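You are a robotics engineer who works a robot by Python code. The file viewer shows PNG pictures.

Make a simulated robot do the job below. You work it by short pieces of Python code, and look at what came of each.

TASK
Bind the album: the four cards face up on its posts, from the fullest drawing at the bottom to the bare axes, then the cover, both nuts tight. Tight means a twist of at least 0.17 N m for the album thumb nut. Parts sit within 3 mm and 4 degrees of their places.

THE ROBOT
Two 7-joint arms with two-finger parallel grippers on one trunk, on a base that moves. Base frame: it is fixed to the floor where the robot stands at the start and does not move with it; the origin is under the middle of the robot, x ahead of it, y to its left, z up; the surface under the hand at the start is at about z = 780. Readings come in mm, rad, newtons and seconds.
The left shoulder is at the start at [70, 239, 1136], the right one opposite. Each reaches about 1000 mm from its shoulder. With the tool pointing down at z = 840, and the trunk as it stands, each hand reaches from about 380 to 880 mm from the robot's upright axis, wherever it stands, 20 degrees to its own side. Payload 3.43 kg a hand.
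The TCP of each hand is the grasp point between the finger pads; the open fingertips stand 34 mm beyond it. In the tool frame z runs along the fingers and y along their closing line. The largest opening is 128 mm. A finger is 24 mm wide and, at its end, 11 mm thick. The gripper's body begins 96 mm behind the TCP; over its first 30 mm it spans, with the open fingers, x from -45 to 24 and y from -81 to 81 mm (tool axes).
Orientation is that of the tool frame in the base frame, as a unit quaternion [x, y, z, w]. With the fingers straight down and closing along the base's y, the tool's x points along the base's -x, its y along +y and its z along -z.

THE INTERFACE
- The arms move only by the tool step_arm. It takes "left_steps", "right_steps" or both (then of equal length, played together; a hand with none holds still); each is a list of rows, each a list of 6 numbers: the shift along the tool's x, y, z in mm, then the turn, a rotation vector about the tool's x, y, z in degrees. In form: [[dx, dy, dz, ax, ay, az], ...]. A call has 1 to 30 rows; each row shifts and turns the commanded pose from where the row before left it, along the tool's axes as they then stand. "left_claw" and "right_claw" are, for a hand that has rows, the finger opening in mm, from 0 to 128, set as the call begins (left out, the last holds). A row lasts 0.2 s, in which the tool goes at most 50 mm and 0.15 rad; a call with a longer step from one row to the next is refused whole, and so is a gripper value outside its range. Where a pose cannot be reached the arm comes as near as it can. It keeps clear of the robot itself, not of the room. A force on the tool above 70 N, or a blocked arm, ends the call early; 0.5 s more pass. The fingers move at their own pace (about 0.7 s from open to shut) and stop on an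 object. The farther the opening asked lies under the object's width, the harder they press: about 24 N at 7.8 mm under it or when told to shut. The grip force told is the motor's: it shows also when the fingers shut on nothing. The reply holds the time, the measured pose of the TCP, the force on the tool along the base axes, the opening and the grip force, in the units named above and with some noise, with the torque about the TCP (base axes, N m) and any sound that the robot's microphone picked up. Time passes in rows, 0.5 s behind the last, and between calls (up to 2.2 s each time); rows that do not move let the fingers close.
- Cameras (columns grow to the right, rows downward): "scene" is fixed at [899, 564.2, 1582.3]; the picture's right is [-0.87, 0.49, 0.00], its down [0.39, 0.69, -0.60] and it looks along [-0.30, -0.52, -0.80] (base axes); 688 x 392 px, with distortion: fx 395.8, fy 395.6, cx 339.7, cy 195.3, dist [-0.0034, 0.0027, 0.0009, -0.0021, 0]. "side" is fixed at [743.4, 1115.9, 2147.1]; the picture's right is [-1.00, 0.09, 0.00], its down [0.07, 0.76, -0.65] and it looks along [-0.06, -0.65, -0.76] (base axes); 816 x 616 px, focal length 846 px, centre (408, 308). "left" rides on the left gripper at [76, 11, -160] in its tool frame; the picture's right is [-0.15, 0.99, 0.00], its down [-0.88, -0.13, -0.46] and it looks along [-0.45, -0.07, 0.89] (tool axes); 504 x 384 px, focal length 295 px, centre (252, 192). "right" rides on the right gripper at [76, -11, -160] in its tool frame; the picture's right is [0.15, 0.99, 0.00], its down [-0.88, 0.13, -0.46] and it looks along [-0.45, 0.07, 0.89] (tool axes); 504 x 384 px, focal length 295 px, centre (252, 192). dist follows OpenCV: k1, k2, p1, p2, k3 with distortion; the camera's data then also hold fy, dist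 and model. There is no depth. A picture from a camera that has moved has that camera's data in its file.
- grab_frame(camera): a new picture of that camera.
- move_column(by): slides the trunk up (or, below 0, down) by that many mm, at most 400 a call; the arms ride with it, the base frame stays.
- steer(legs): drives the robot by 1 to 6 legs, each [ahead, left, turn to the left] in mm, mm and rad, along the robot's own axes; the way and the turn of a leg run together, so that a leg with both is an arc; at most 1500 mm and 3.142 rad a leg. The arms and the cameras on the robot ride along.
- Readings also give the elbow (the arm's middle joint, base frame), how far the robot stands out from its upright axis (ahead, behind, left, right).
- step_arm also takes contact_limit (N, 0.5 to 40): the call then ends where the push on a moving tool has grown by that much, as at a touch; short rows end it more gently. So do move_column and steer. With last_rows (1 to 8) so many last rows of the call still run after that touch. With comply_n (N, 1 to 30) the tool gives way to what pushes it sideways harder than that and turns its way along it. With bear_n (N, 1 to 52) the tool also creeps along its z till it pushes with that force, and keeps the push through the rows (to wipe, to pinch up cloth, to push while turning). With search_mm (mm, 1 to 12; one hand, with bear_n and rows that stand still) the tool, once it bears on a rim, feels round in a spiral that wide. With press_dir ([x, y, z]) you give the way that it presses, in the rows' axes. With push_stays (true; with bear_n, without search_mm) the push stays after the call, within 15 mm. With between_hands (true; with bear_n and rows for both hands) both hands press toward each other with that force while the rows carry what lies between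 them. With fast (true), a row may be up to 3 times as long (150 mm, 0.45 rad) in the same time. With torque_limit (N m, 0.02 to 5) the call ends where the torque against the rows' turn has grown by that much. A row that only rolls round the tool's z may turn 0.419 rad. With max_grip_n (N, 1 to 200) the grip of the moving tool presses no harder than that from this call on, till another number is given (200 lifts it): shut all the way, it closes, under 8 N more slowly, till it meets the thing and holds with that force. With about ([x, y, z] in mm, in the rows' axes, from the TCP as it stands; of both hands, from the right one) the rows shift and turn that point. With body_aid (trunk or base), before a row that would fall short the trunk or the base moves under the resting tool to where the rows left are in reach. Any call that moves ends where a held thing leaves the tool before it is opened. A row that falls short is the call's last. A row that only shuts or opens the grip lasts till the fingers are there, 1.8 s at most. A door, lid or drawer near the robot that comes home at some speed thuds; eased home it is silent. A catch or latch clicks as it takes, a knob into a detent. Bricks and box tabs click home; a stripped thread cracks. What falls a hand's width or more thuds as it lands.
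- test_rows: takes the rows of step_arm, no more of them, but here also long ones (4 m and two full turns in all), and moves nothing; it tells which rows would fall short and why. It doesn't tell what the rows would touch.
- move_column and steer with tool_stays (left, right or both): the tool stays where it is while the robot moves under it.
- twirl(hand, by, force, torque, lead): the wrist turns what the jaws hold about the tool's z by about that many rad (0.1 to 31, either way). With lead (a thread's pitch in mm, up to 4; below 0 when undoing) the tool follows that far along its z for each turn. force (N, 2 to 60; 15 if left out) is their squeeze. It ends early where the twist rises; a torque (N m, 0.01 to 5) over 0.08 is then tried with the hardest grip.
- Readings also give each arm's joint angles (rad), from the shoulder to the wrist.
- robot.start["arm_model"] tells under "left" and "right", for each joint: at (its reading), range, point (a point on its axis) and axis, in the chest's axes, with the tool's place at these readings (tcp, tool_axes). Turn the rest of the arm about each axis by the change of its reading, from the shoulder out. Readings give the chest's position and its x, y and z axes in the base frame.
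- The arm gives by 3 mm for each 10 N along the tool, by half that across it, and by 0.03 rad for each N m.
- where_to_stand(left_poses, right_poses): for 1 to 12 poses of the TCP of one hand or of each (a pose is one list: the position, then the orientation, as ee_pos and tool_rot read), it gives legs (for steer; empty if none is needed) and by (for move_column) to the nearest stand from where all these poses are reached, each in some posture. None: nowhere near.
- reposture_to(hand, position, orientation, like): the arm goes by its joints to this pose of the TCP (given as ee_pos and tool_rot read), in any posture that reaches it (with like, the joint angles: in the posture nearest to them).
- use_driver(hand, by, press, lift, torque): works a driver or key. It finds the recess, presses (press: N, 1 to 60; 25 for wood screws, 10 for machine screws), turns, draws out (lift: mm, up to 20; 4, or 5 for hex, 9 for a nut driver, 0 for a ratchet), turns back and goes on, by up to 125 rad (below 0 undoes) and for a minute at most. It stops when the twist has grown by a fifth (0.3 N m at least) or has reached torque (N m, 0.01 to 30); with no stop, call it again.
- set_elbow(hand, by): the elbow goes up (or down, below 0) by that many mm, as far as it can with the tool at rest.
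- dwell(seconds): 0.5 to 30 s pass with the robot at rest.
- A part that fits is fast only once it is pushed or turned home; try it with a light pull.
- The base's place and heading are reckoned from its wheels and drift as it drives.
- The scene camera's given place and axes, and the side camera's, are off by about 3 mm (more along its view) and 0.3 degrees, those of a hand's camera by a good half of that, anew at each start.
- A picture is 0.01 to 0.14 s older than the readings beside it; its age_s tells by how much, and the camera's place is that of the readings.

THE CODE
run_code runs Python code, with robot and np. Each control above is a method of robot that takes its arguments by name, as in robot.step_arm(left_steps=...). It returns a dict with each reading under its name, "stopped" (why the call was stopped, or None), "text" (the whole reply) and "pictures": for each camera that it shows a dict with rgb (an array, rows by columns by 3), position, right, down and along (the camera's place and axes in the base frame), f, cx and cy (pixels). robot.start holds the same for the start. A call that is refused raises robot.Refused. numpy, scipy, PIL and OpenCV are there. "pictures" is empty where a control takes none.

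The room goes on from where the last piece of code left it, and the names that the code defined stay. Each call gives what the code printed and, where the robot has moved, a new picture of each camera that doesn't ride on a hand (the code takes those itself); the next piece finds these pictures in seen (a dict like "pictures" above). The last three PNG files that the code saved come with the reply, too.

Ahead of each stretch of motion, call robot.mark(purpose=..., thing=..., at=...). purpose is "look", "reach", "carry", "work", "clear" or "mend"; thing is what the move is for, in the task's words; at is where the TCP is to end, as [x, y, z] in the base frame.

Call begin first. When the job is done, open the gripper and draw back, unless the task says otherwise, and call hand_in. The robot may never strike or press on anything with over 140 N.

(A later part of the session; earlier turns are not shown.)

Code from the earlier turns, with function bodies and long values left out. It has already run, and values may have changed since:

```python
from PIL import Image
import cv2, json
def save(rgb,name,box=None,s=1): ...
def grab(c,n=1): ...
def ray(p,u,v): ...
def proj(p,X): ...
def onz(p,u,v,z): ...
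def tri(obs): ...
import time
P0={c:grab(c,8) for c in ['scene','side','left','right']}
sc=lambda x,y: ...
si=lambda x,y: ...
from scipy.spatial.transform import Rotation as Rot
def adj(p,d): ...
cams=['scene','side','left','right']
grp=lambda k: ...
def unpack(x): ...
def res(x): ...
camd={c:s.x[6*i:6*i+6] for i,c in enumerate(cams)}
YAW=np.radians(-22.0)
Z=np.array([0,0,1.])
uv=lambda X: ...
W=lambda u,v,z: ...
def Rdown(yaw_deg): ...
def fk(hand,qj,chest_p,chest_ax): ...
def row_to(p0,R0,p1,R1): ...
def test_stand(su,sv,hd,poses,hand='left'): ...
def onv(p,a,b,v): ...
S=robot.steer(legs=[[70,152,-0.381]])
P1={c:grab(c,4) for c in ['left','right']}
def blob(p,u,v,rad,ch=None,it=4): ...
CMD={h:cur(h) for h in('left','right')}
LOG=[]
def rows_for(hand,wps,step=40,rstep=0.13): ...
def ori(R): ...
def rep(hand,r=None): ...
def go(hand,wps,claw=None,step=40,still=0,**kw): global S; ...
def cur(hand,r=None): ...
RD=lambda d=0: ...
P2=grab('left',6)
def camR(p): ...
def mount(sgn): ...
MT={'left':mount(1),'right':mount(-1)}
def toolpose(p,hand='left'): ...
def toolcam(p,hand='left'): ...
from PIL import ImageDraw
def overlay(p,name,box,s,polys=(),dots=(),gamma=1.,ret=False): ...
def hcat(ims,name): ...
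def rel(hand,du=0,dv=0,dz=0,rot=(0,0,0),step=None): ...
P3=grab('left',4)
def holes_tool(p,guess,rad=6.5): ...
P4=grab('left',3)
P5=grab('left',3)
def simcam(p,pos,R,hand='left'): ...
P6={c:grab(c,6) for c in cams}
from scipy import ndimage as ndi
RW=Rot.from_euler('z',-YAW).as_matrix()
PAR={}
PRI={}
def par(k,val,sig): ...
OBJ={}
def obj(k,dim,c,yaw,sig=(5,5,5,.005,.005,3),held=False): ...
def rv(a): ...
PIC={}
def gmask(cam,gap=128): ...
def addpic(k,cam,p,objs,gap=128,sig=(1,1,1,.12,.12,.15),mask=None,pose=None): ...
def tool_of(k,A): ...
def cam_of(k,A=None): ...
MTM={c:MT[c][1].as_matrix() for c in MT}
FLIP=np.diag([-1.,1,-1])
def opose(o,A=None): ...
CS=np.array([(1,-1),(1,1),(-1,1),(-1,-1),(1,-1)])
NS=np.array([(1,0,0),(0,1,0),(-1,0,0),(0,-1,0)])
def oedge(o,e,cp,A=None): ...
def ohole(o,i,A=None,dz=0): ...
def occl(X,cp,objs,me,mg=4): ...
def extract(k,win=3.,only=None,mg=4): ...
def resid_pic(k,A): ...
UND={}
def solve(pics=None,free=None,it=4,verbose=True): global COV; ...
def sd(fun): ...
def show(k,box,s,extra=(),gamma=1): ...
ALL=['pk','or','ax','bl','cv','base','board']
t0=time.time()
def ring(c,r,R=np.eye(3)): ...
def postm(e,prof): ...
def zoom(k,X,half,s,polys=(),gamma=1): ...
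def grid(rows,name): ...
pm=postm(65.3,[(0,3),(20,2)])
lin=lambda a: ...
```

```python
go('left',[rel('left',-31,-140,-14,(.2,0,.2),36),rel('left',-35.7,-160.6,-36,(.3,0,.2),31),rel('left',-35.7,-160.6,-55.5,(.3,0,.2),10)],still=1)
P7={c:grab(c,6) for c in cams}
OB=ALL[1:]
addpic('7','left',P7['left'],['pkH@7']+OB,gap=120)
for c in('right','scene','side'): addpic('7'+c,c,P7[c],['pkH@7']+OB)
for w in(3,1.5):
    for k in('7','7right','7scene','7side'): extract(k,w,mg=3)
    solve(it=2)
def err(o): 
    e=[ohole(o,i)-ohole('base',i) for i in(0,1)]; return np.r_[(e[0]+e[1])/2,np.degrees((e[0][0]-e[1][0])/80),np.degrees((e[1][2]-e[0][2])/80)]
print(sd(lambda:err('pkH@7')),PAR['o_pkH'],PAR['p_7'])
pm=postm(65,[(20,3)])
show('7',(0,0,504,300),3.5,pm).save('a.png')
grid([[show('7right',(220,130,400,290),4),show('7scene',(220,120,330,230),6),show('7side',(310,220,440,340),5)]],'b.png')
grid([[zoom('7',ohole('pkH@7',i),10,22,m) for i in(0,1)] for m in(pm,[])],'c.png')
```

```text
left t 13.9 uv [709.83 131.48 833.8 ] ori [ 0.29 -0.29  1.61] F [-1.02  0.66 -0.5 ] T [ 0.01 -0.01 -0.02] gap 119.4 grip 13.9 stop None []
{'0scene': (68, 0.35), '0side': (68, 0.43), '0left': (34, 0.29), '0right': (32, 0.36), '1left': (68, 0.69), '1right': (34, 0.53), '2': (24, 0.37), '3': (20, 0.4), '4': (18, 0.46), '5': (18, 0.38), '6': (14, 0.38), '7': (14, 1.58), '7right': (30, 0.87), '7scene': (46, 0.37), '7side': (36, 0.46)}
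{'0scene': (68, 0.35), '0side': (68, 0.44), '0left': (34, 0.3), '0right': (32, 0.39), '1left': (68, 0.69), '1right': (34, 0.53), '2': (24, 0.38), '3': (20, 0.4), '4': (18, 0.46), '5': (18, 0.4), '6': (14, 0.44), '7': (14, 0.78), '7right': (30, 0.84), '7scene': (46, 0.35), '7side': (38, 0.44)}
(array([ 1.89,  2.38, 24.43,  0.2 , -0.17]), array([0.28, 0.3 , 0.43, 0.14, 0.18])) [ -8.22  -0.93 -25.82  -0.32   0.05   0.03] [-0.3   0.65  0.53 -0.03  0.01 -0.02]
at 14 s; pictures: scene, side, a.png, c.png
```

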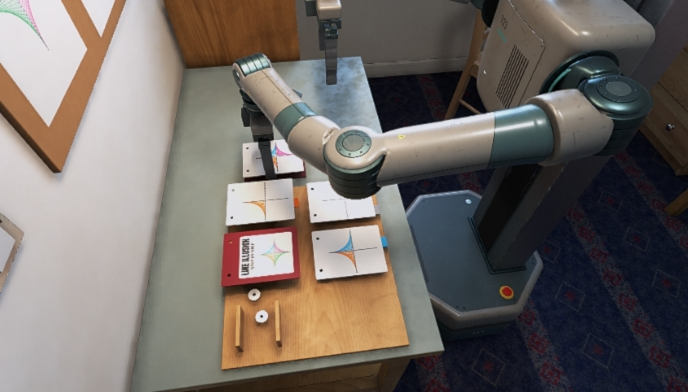

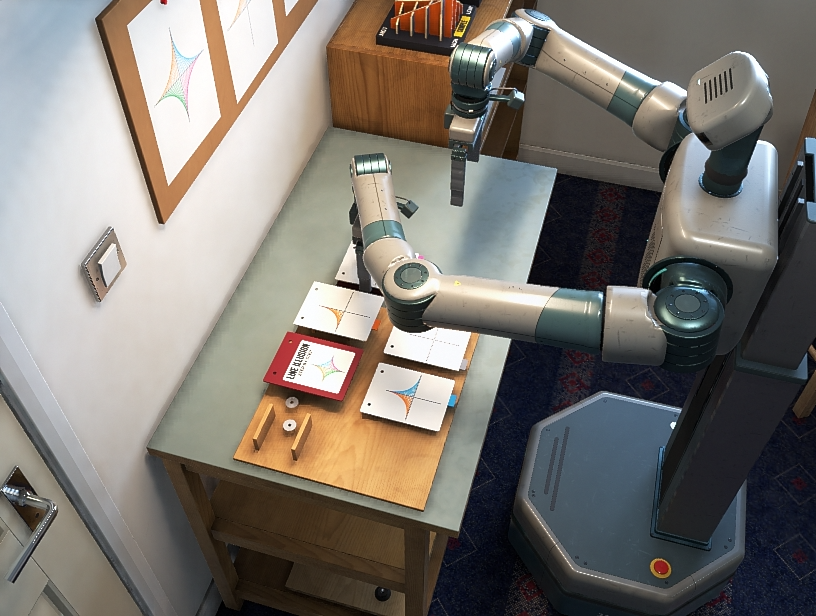

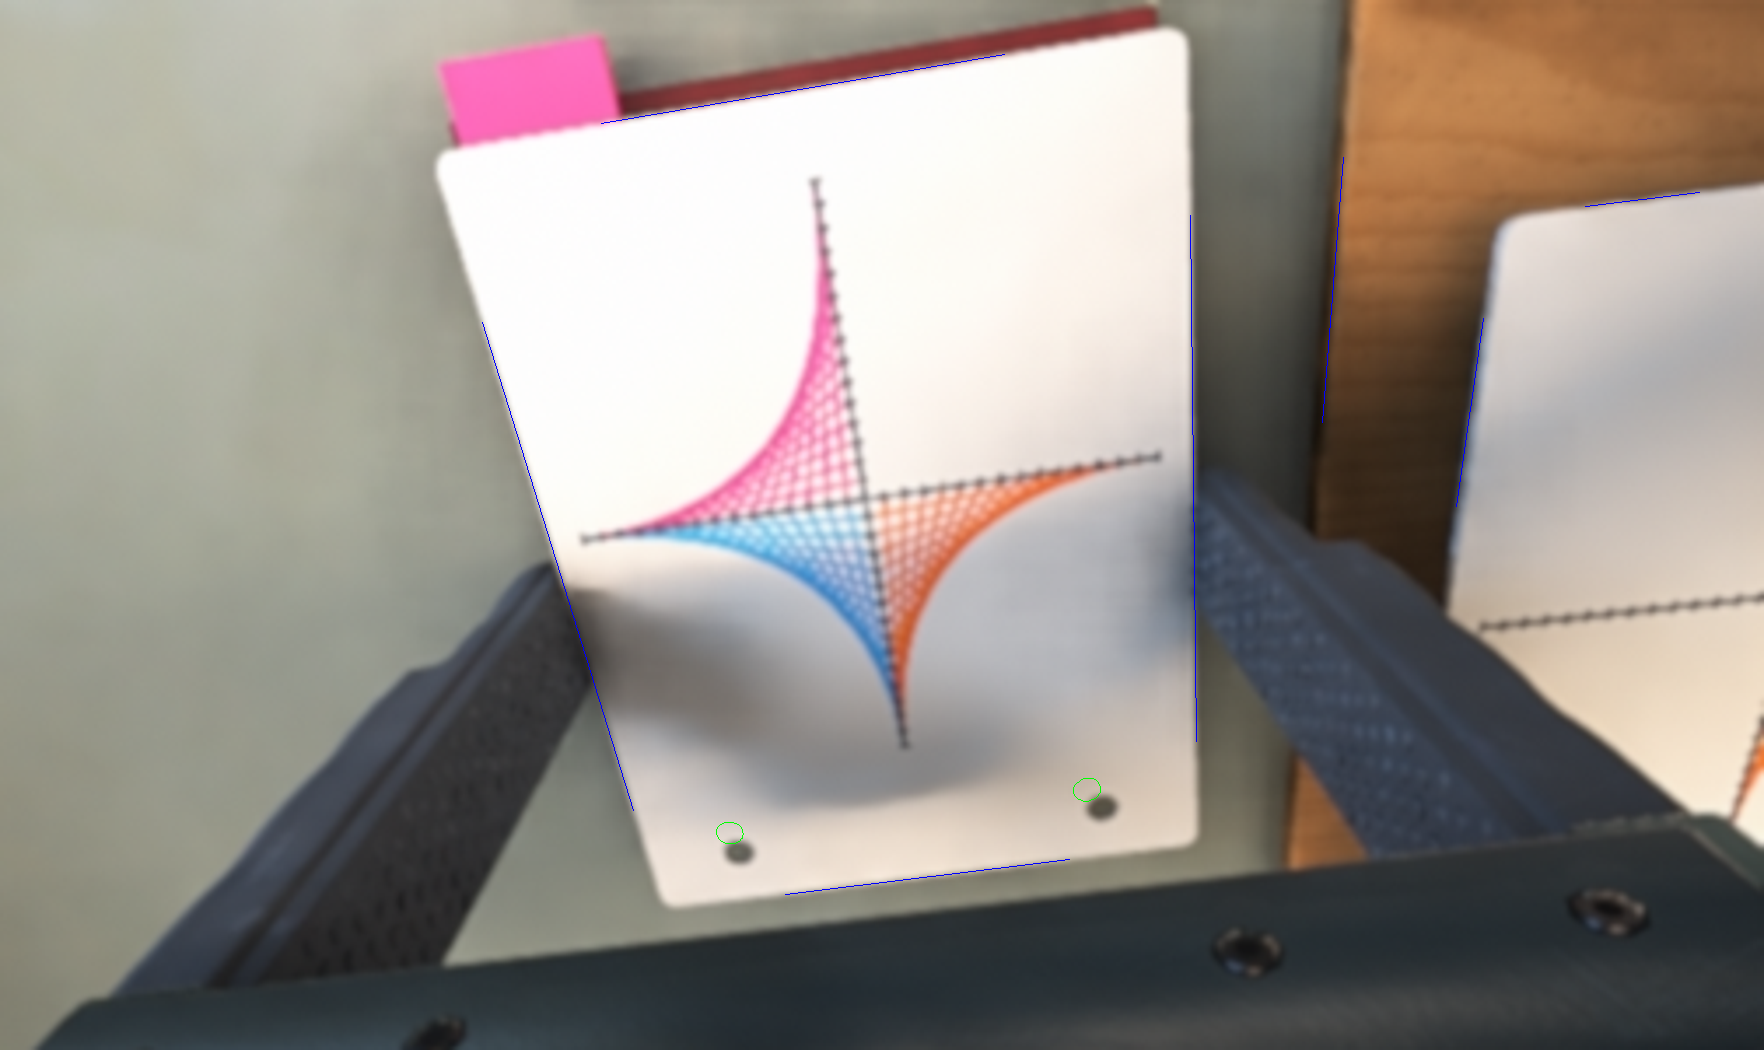

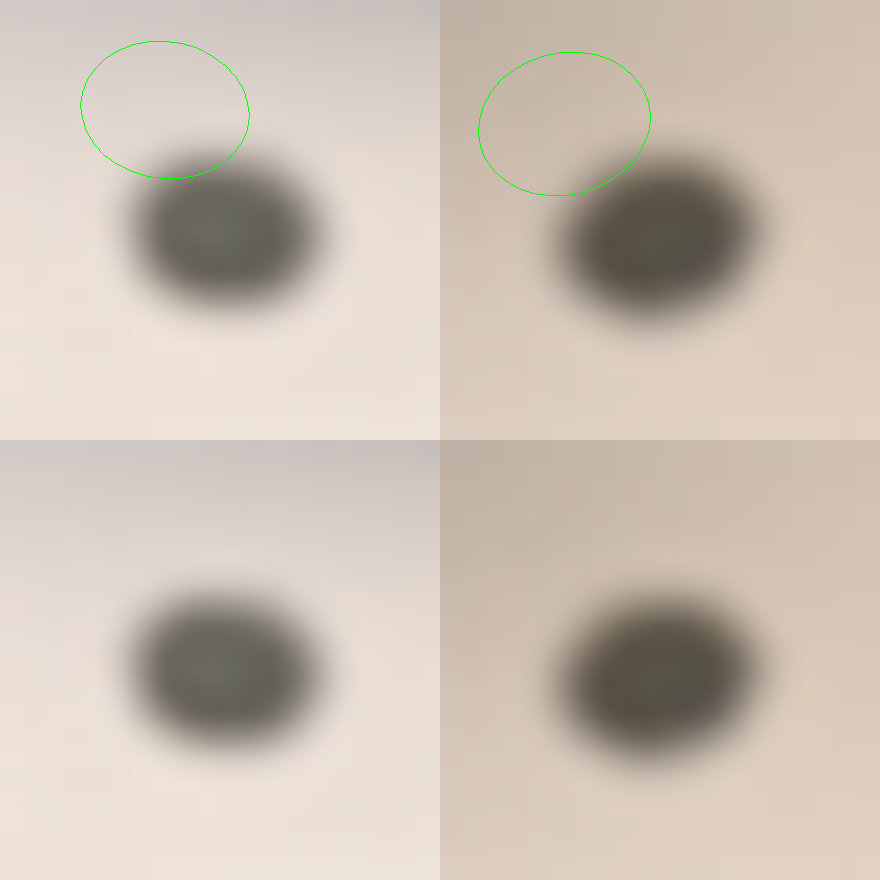

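```python
TAB={'pk':-42,'bl':-14,'or':14,'ax':42}
def occl(X,cp,objs,me,mg=4):
    bad=np.zeros(len(X),bool)
    for o in objs:
        c,R,d=opose(o); a=(X-c)@R; b=(cp-c)@R
        t=-a[:,2]/(b[2]-a[:,2]); h=a+(b-a)*t[:,None]
        if o!=me: bad|=(t>1e-3)&(abs(h[:,0])<d[0]/2+mg)&(abs(h[:,1])<d[1]/2+mg)
        if o[:2] in TAB: bad|=(t>-.02)&(abs(h[:,0]+d[0]/2+6)<6+mg)&(abs(h[:,1]-TAB[o[:2]])<14+mg)
    return bad
for k in PIC: extract(k,1.5,mg=1.5 if k=='7' else 4)
solve(it=3)
print(sd(lambda:err('pkH@7')),PAR['o_pkH'],PAR['p_7'])
for k in('7','7right'):
    r=resid_pic(k,PAR); print(k,[(o,e,np.round(r[2*i:2*i+2]*sg,2).tolist()) for i,(o,e,_,_,sg) in enumerate(PIC[k]['edges'])])
def outline(o,dz=0):
    c,R,d=opose(o); return np.c_[CS*d[:2]/2,np.full(5,dz)]@R.T+c
ol=outline('base')
grid([[show('7right',(220,130,400,290),4),show('7scene',(220,120,330,230),6),show('7side',(310,220,440,340),5)],[zoom('7',ol[i],10,25,[ol]) for i in(3,2)]],'b.png')
```

```text
{'0scene': (68, 0.35), '0side': (70, 0.63), '0left': (36, 0.33), '0right': (32, 0.41), '1left': (68, 0.64), '1right': (36, 0.5), '2': (24, 0.36), '3': (20, 0.43), '4': (20, 0.46), '5': (18, 0.43), '6': (16, 0.42), '7': (16, 0.68), '7right': (34, 0.84), '7scene': (42, 0.37), '7side': (36, 0.31)}
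(array([ 2.01,  2.48, 24.3 ,  0.25, -0.14]), array([0.24, 0.27, 0.42, 0.11, 0.18])) [ -8.29  -0.91 -25.75  -0.3    0.02   0.03] [-0.25  0.75  0.52 -0.01 -0.04  0.  ]
7 [('pkH@7', 0, [-0.01, 0.1]), ('pkH@7', 1, [-0.14, -0.03]), ('pkH@7', 2, [0.12, 0.11]), ('pkH@7', 3, [-0.11, -0.32]), ('or', 2, [0.03, 0.01]), ('or', 3, [0.19, 0.26]), ('base', 2, [0.02, 0.1]), ('board', 3, [-0.5, -0.42])]
7right [('pkH@7', 0, [0.04, -0.01]), ('pkH@7', 1, [-0.21, -0.02]), ('pkH@7', 2, [0.19, 0.22]), ('pkH@7', 3, [0.2, 0.01]), ('or', 2, [-0.32, -0.42]), ('or', 3, [-0.5, -0.77]), ('ax', 0, [0.03, -0.02]), ('ax', 1, [0.11, 0.29]), ('ax', 2, [-0.07, -0.09]), ('ax', 3, [0.05, 0.21]), ('bl', 0, [-0.08, -0.07]), ('bl', 3, [-0.02, 0.24]), ('cv', 2, [0.01, 0.24]), ('base', 2, [-0.1, -0.0]), ('base', 3, [-0.13, 0.03]), ('board', 2, [-0.1, 0.06]), ('board', 3, [0.04, 0.26])]
at 14 s; pictures: none, as the robot has not moved
```

View /workdir/runs/start0/b.png

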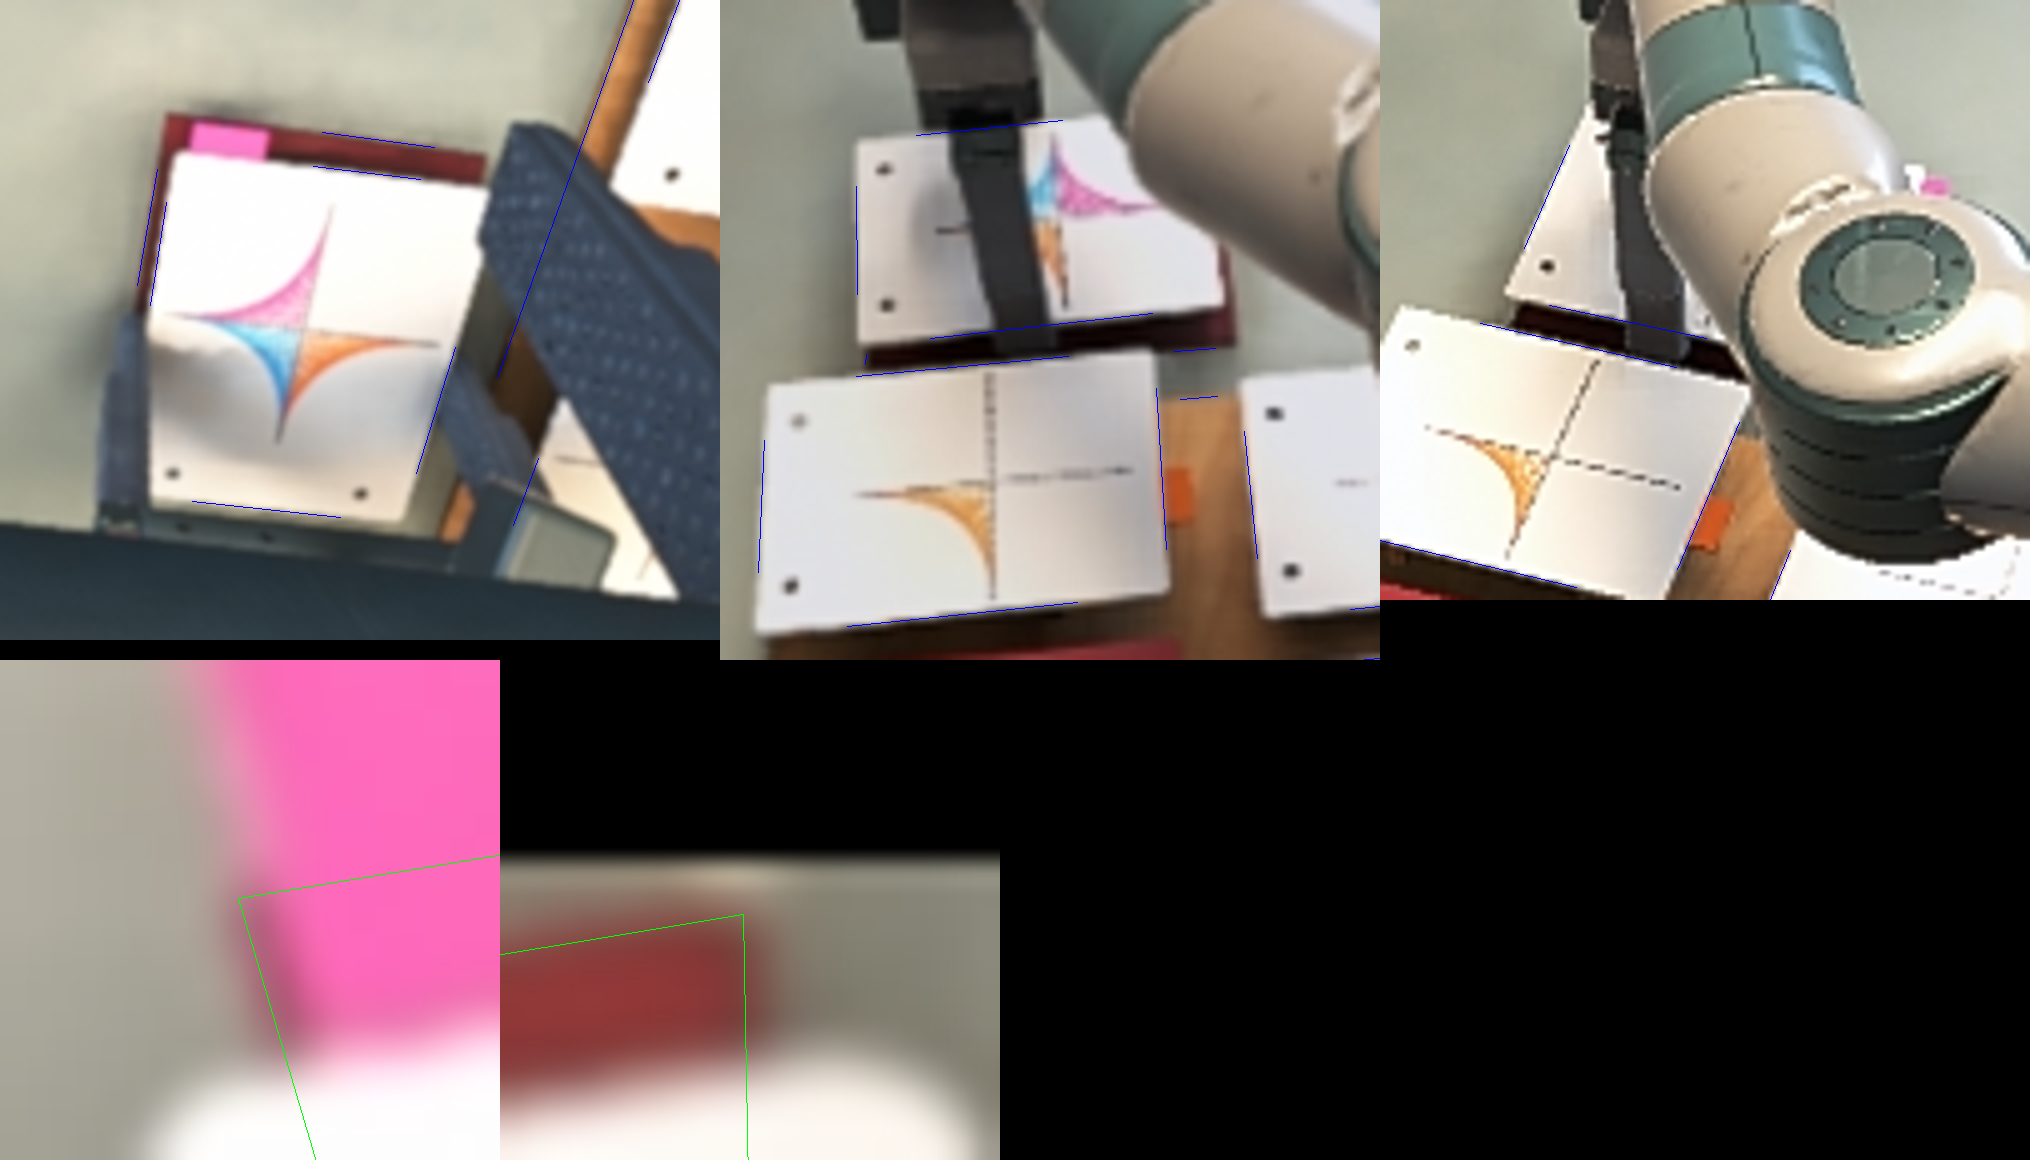

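```python
NP=[7]
def measure(held,objs,gap=120,others=('right','scene'),n=5,skip=()):
    NP[0]+=1; k=str(NP[0]); ob=([held+'@'+k] if held else [])+list(objs)
    addpic(k,'left',grab('left',n),ob,gap=gap); ks=[k]
    for c in others: addpic(k+c,c,grab(c,n),ob); ks.append(k+c)
    for kk in ks: PIC[kk]['skip']=[('board',e) for e in range(4)]+list(skip)+([('or',3),('or',2)] if 'right' in kk else [])
    for w in(3.5,1.5):
        for kk in ks: extract(kk,w,mg=2 if kk==k else 3.5)
        solve(it=2,verbose=False)
    print({kk:(len(PIC[kk]['edges']),round(float(np.sqrt(np.mean(resid_pic(kk,PAR)**2))),2)) for kk in ks if PIC[kk]['edges']})
    print('tool',tool_of(k,PAR)[0],'cmd',uv(CMD['left'][0]),'dp',PAR['p_'+k])
    if held: print('err',*sd(lambda:err(held+'@'+k)),'inhand',PAR['o_'+held])
    return k
def holeview(k,o,name='c.png',z=20):
    grid([[zoom(k,ohole(o,i),10,22,m,gamma=.8) for i in(0,1)] for m in(postm(65,[(z,3)]),[])],name)
go('left',[rel('left',-2.0,-2.2,-1.5,(0,0,-.25))],still=1)
k=measure('pkH',OB)
holeview(k,'pkH@'+k)
```

```text
left t 14.5 uv [706.26 128.31 833.9 ] ori [ 0.16 -0.2   1.15] F [ 0.21 -0.24  0.  ] T [ 0.01  0.01 -0.01] gap 119.4 grip 14.1 stop None []
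{'8': (6, 0.45), '8right': (13, 0.64), '8scene': (18, 0.37)}
tool [708.08 128.74 833.88] cmd [708.3 129.2 832. ] dp [-0.55  0.68  0.55 -0.01 -0.03 -0.06]
err [-0.04 -0.13 24.34 -0.18 -0.02] [0.29 0.3  0.44 0.13 0.17] inhand [ -8.37  -0.83 -25.6   -0.33  -0.04   0.03]
at 14 s; pictures: scene, side, c.png
```

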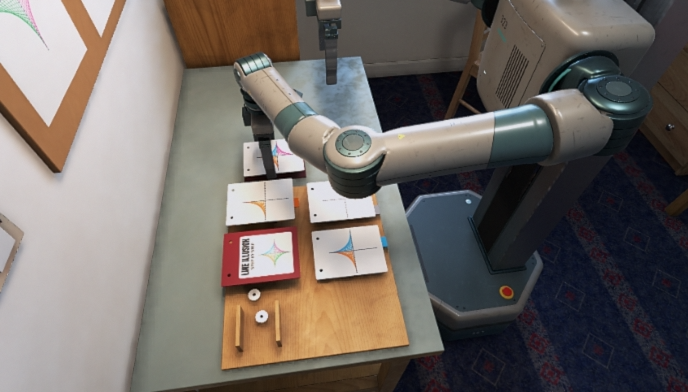

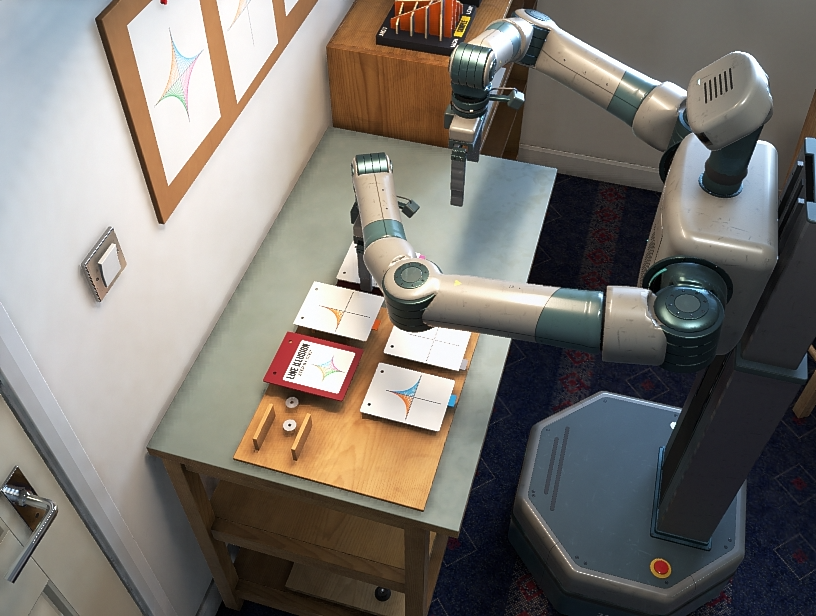

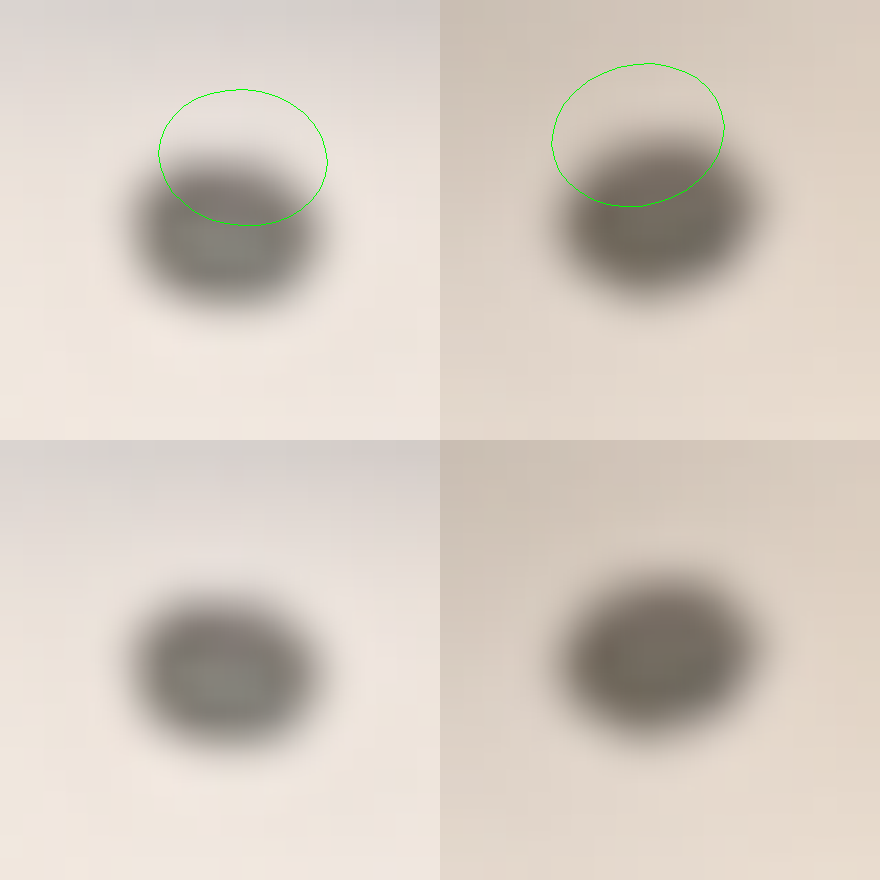

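```python
go('left',[rel('left',0,0,-7,(0,0,.1))],step=1.8,contact_limit=2.5)
k=measure('pkH',OB)
holeview(k,'pkH@'+k)
show(k,(0,0,504,300),3).save('a.png')
```

```text
left t 15.8 uv [707.28 127.65 827.9 ] ori [ 0.25 -0.07  1.15] F [-0.17 -0.39  0.4 ] T [-0.03 -0.01 -0.02] gap 119.4 grip 14.2 stop None []
{'9': (7, 0.48), '9right': (12, 0.68), '9scene': (16, 0.41)}
tool [708.34 127.43 826.92] cmd [708.3 129.2 825. ] dp [-0.79  0.8   0.68 -0.   -0.02  0.03]
err [ 0.02 -1.29 17.57 -0.21  0.01] [0.25 0.28 0.42 0.12 0.16] inhand [ -8.44  -0.75 -25.49  -0.34  -0.08   0.05]
at 16 s; pictures: scene, side, c.png, a.png
```

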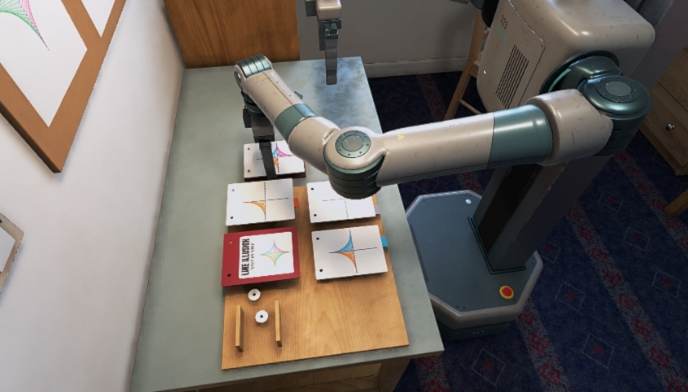

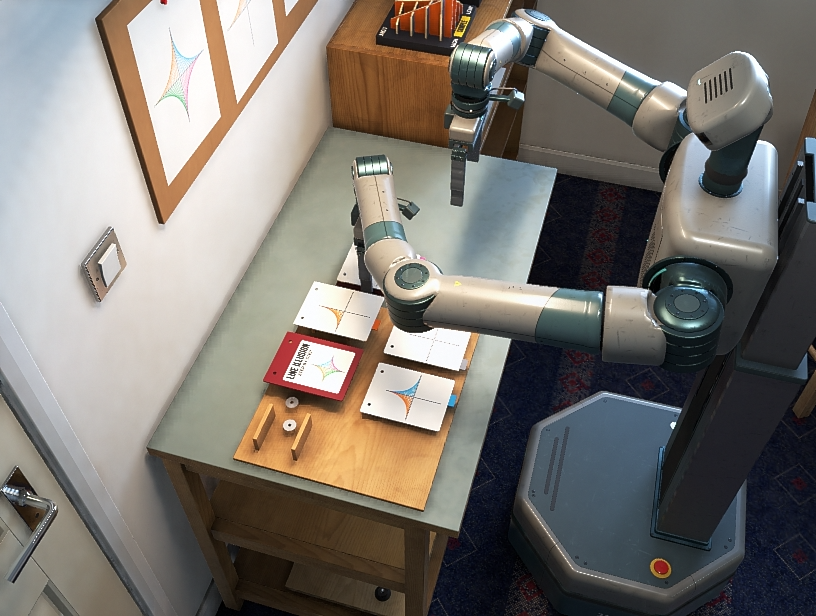

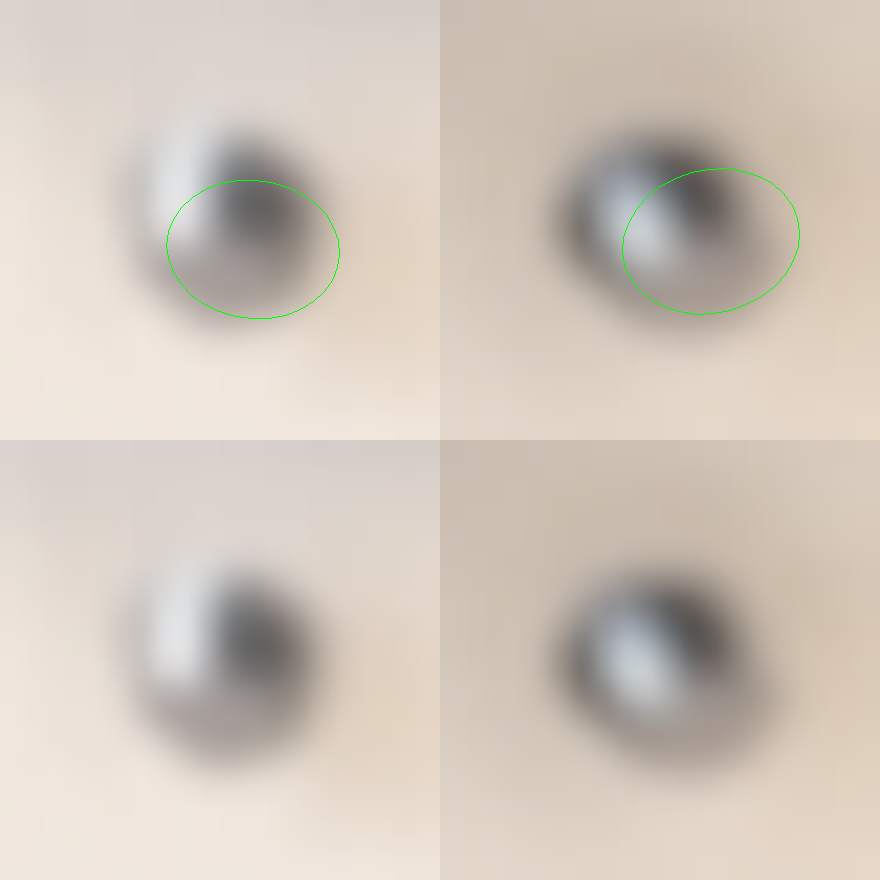

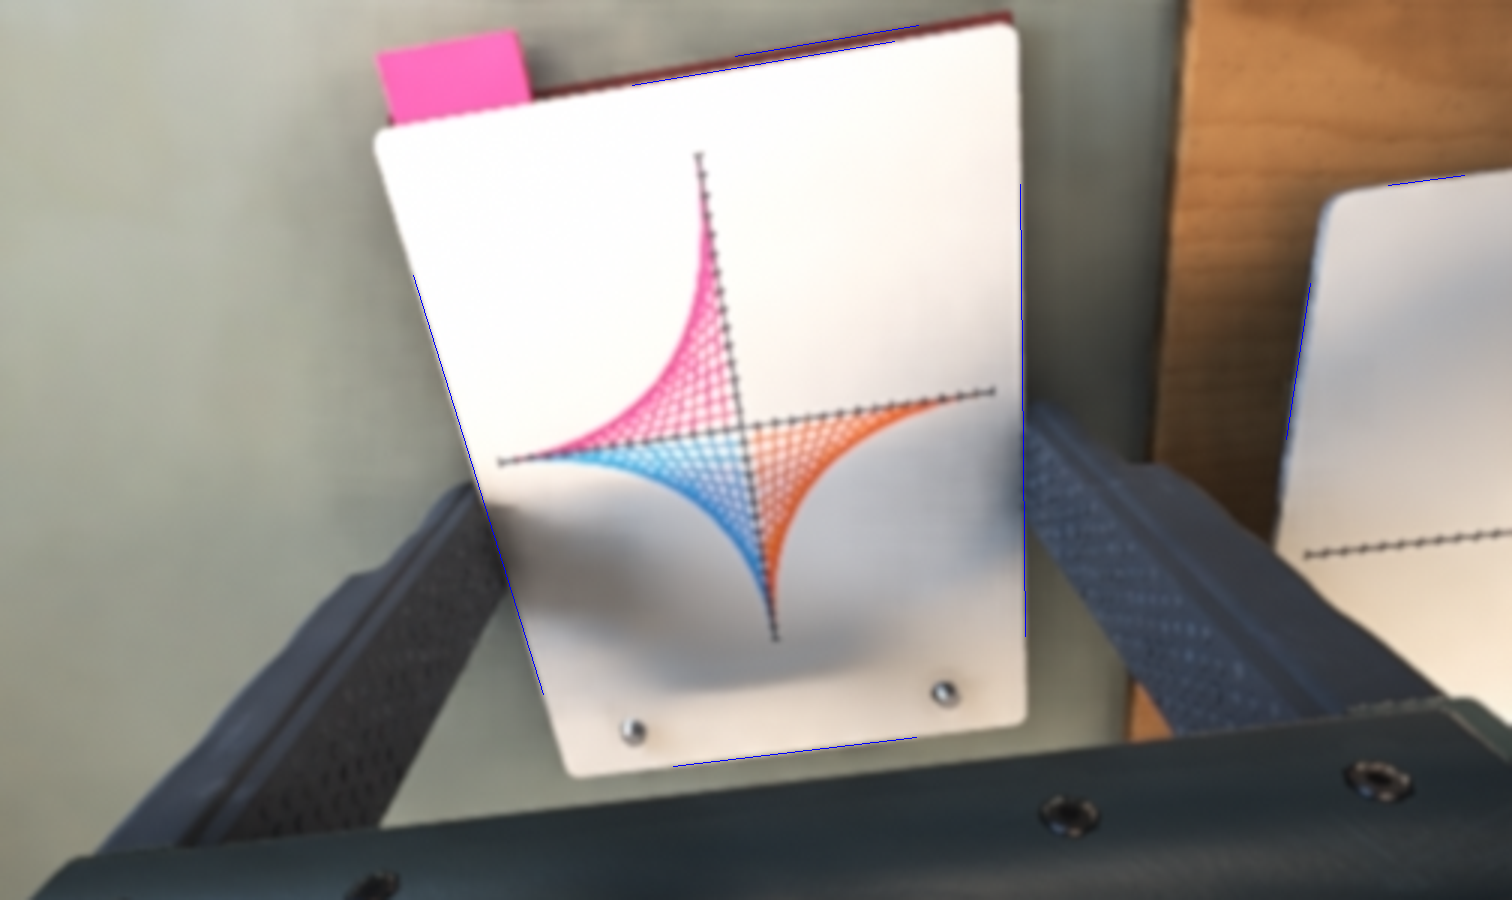

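```python
go('left',[rel('left',0,0.4,-12)],step=2.4,contact_limit=2.5)
print(S['text'][:300])
obj('base1','d_cov',PAR['o_base'][:3],PAR['o_base'][5],(3,3,.05,.005,.005,2))
k=measure('pkH',['or','ax','bl','cv','base1'])
print(PAR['o_base1'],PAR['o_base'])
show(k,(0,0,504,300),3).save('a.png')
```

```text
left t 17.4 uv [706.77 127.33 819.6 ] ori [ 0.13 -0.09  1.13] F [0.37 0.15 0.9 ] T [-0.05  0.01  0.  ] gap 119.4 grip 14.0 stop stopped in row 6 (left hand): the force on the tool changed by as much as was asked; the commanded pose now lies on the row's line, as far along as the tool got []
t: 17.4
left_ee_pos: [703.0, -146.7, 819.6]
left_tool_rot: [0.181, 0.983, 0.001, 0.001]
left_contact_force: [0.4, 0.0, 0.9]
left_wrist_torque: [-0.04, 0.03, 0.0]
left_finger_gap: 119.4
left_gripper_force: 14.0
left_joint angles: [1.426, 0.075, -1.543, 1.213, 1.424, -1.534, 1.14]
left_elbow: [642.8, 
{'10': (7, 0.46), '10right': (12, 0.51), '10scene': (16, 0.64)}
tool [708.15 127.81 819.52] cmd [706.77 127.33 819.6 ] dp [ 0.02  1.26 -0.27  0.04 -0.01 -0.06]
err [-0.23 -0.92 10.14 -0.28 -0.18] [0.29 0.3  0.44 0.13 0.16] inhand [ -8.43  -0.61 -26.01  -0.3   -0.08   0.05]
[699.96 126.78 784.34   0.     0.     1.07] [699.95 127.69 783.76   0.     0.     1.39]
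at 17 s; pictures: scene, side, a.png
```

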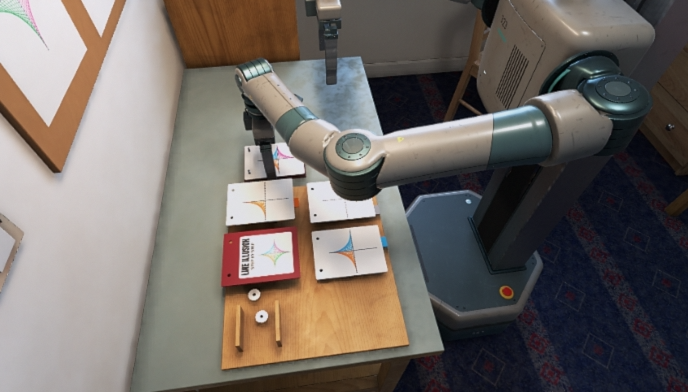

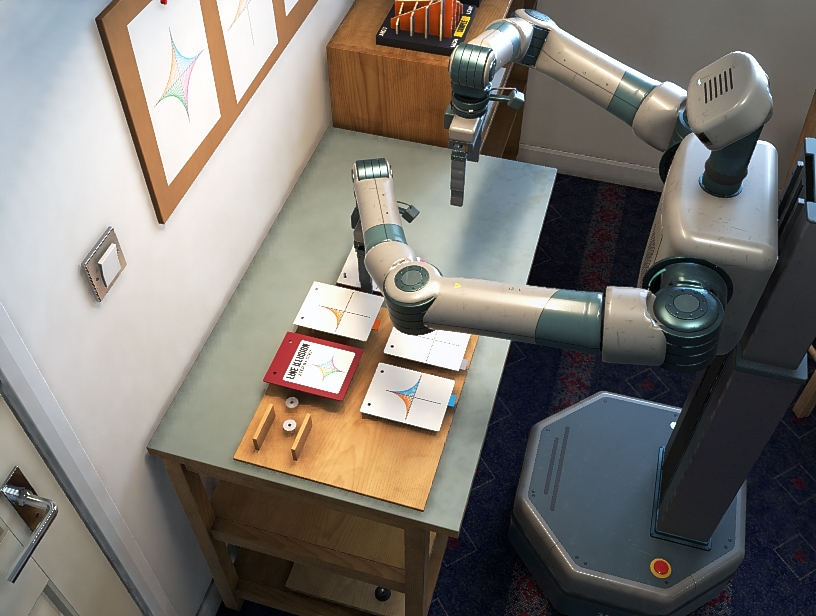

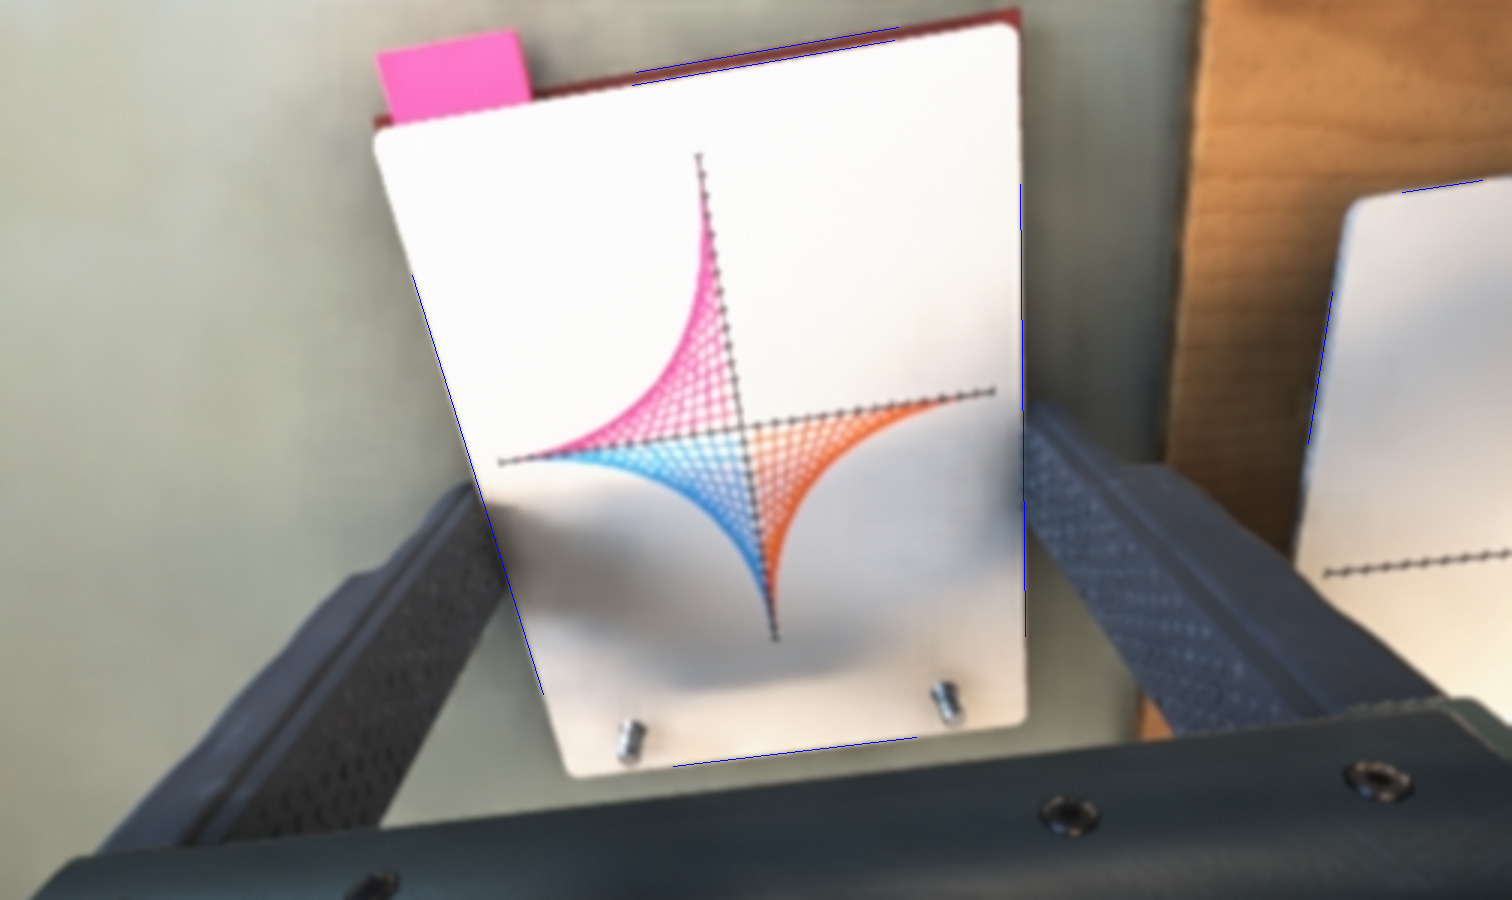

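```python
CMD['left']=(W(708.3,129.5,818.5),LOG[-1][1][1])
def go(hand,wps,claw=None,step=40,still=0,pre=0,**kw):
    global S
    p0=CMD[hand][0]
    rows,end=rows_for(hand,wps,step); rows=[[0.]*6]*pre+rows+[[0.]*6]*still
    a={hand+'_steps':rows}
    if claw is not None: a[hand+'_claw']=claw
    S=robot.step_arm(**a,**kw)
    if S['stopped'] is None: CMD[hand]=end
    elif len(wps)==1 and np.linalg.norm(end[0]-p0)>1:
        d=end[0]-p0; CMD[hand]=(p0+d*np.clip((cur(hand)[0]-p0)@d/(d@d),0,1),end[1])
    else: CMD[hand]=cur(hand)
    LOG.append((hand,end,S)); rep(hand); return S
robot.mark(purpose="clear",thing="card with the fullest drawing",at=list(map(float,W(704,133,872))))
go('left',[rel('left',0,0,14,step=14),rel('left',-4,4,54,step=40)],claw=128,pre=2)
obj('pk1','d_card',PAR['o_base1'][:3]+[0,0,1.2],PAR['o_base1'][5],(3,3,3,.5,.5,2))
PRI['o_base1']=(PRI['o_base1'][0]*[1,1,0,1,1,1]+[0,0,PAR['o_base'][2],0,0,0],PRI['o_base1'][1])
k=measure(None,['or','ax','bl','cv','base1','pk1'],gap=128,others=('right','scene','side'))
print(PAR['o_base1'],PAR['o_pk1'])
show(k,(0,0,504,300),3).save('a.png')
def postm(e,prof,o=None):
    c,R,d=opose(o or BASE); return [ring(c+R@[e,s,z],r) for s in(-40,40) for z,r in prof]
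BASE='base1'
grid([[zoom(k,ohole(BASE,i,dz=10),14,18,m,gamma=1) for i in(0,1)] for m in(postm(65,[(1,3.5),(21,3)]),[])],'b.png')
```

```text
left t 19.2 uv [702.32 134.59 873.5 ] ori [ 0.25 -0.07  1.13] F [-0.28  0.43  0.5 ] T [-0.02 -0.01  0.03] gap 127.9 grip 0.1 stop None []
{'11': (9, 0.25), '11right': (12, 0.63), '11scene': (17, 0.56), '11side': (15, 0.36)}
tool [703.23 133.62 874.56] cmd [704.3 133.5 872.5] dp [ 0.06  0.2  -0.41  0.01 -0.   -0.02]
[699.89 127.59 783.76   0.     0.     1.13] [699.88 126.67 786.52   0.04   0.04   1.18]
at 19 s; pictures: scene, side, a.png, b.png
```

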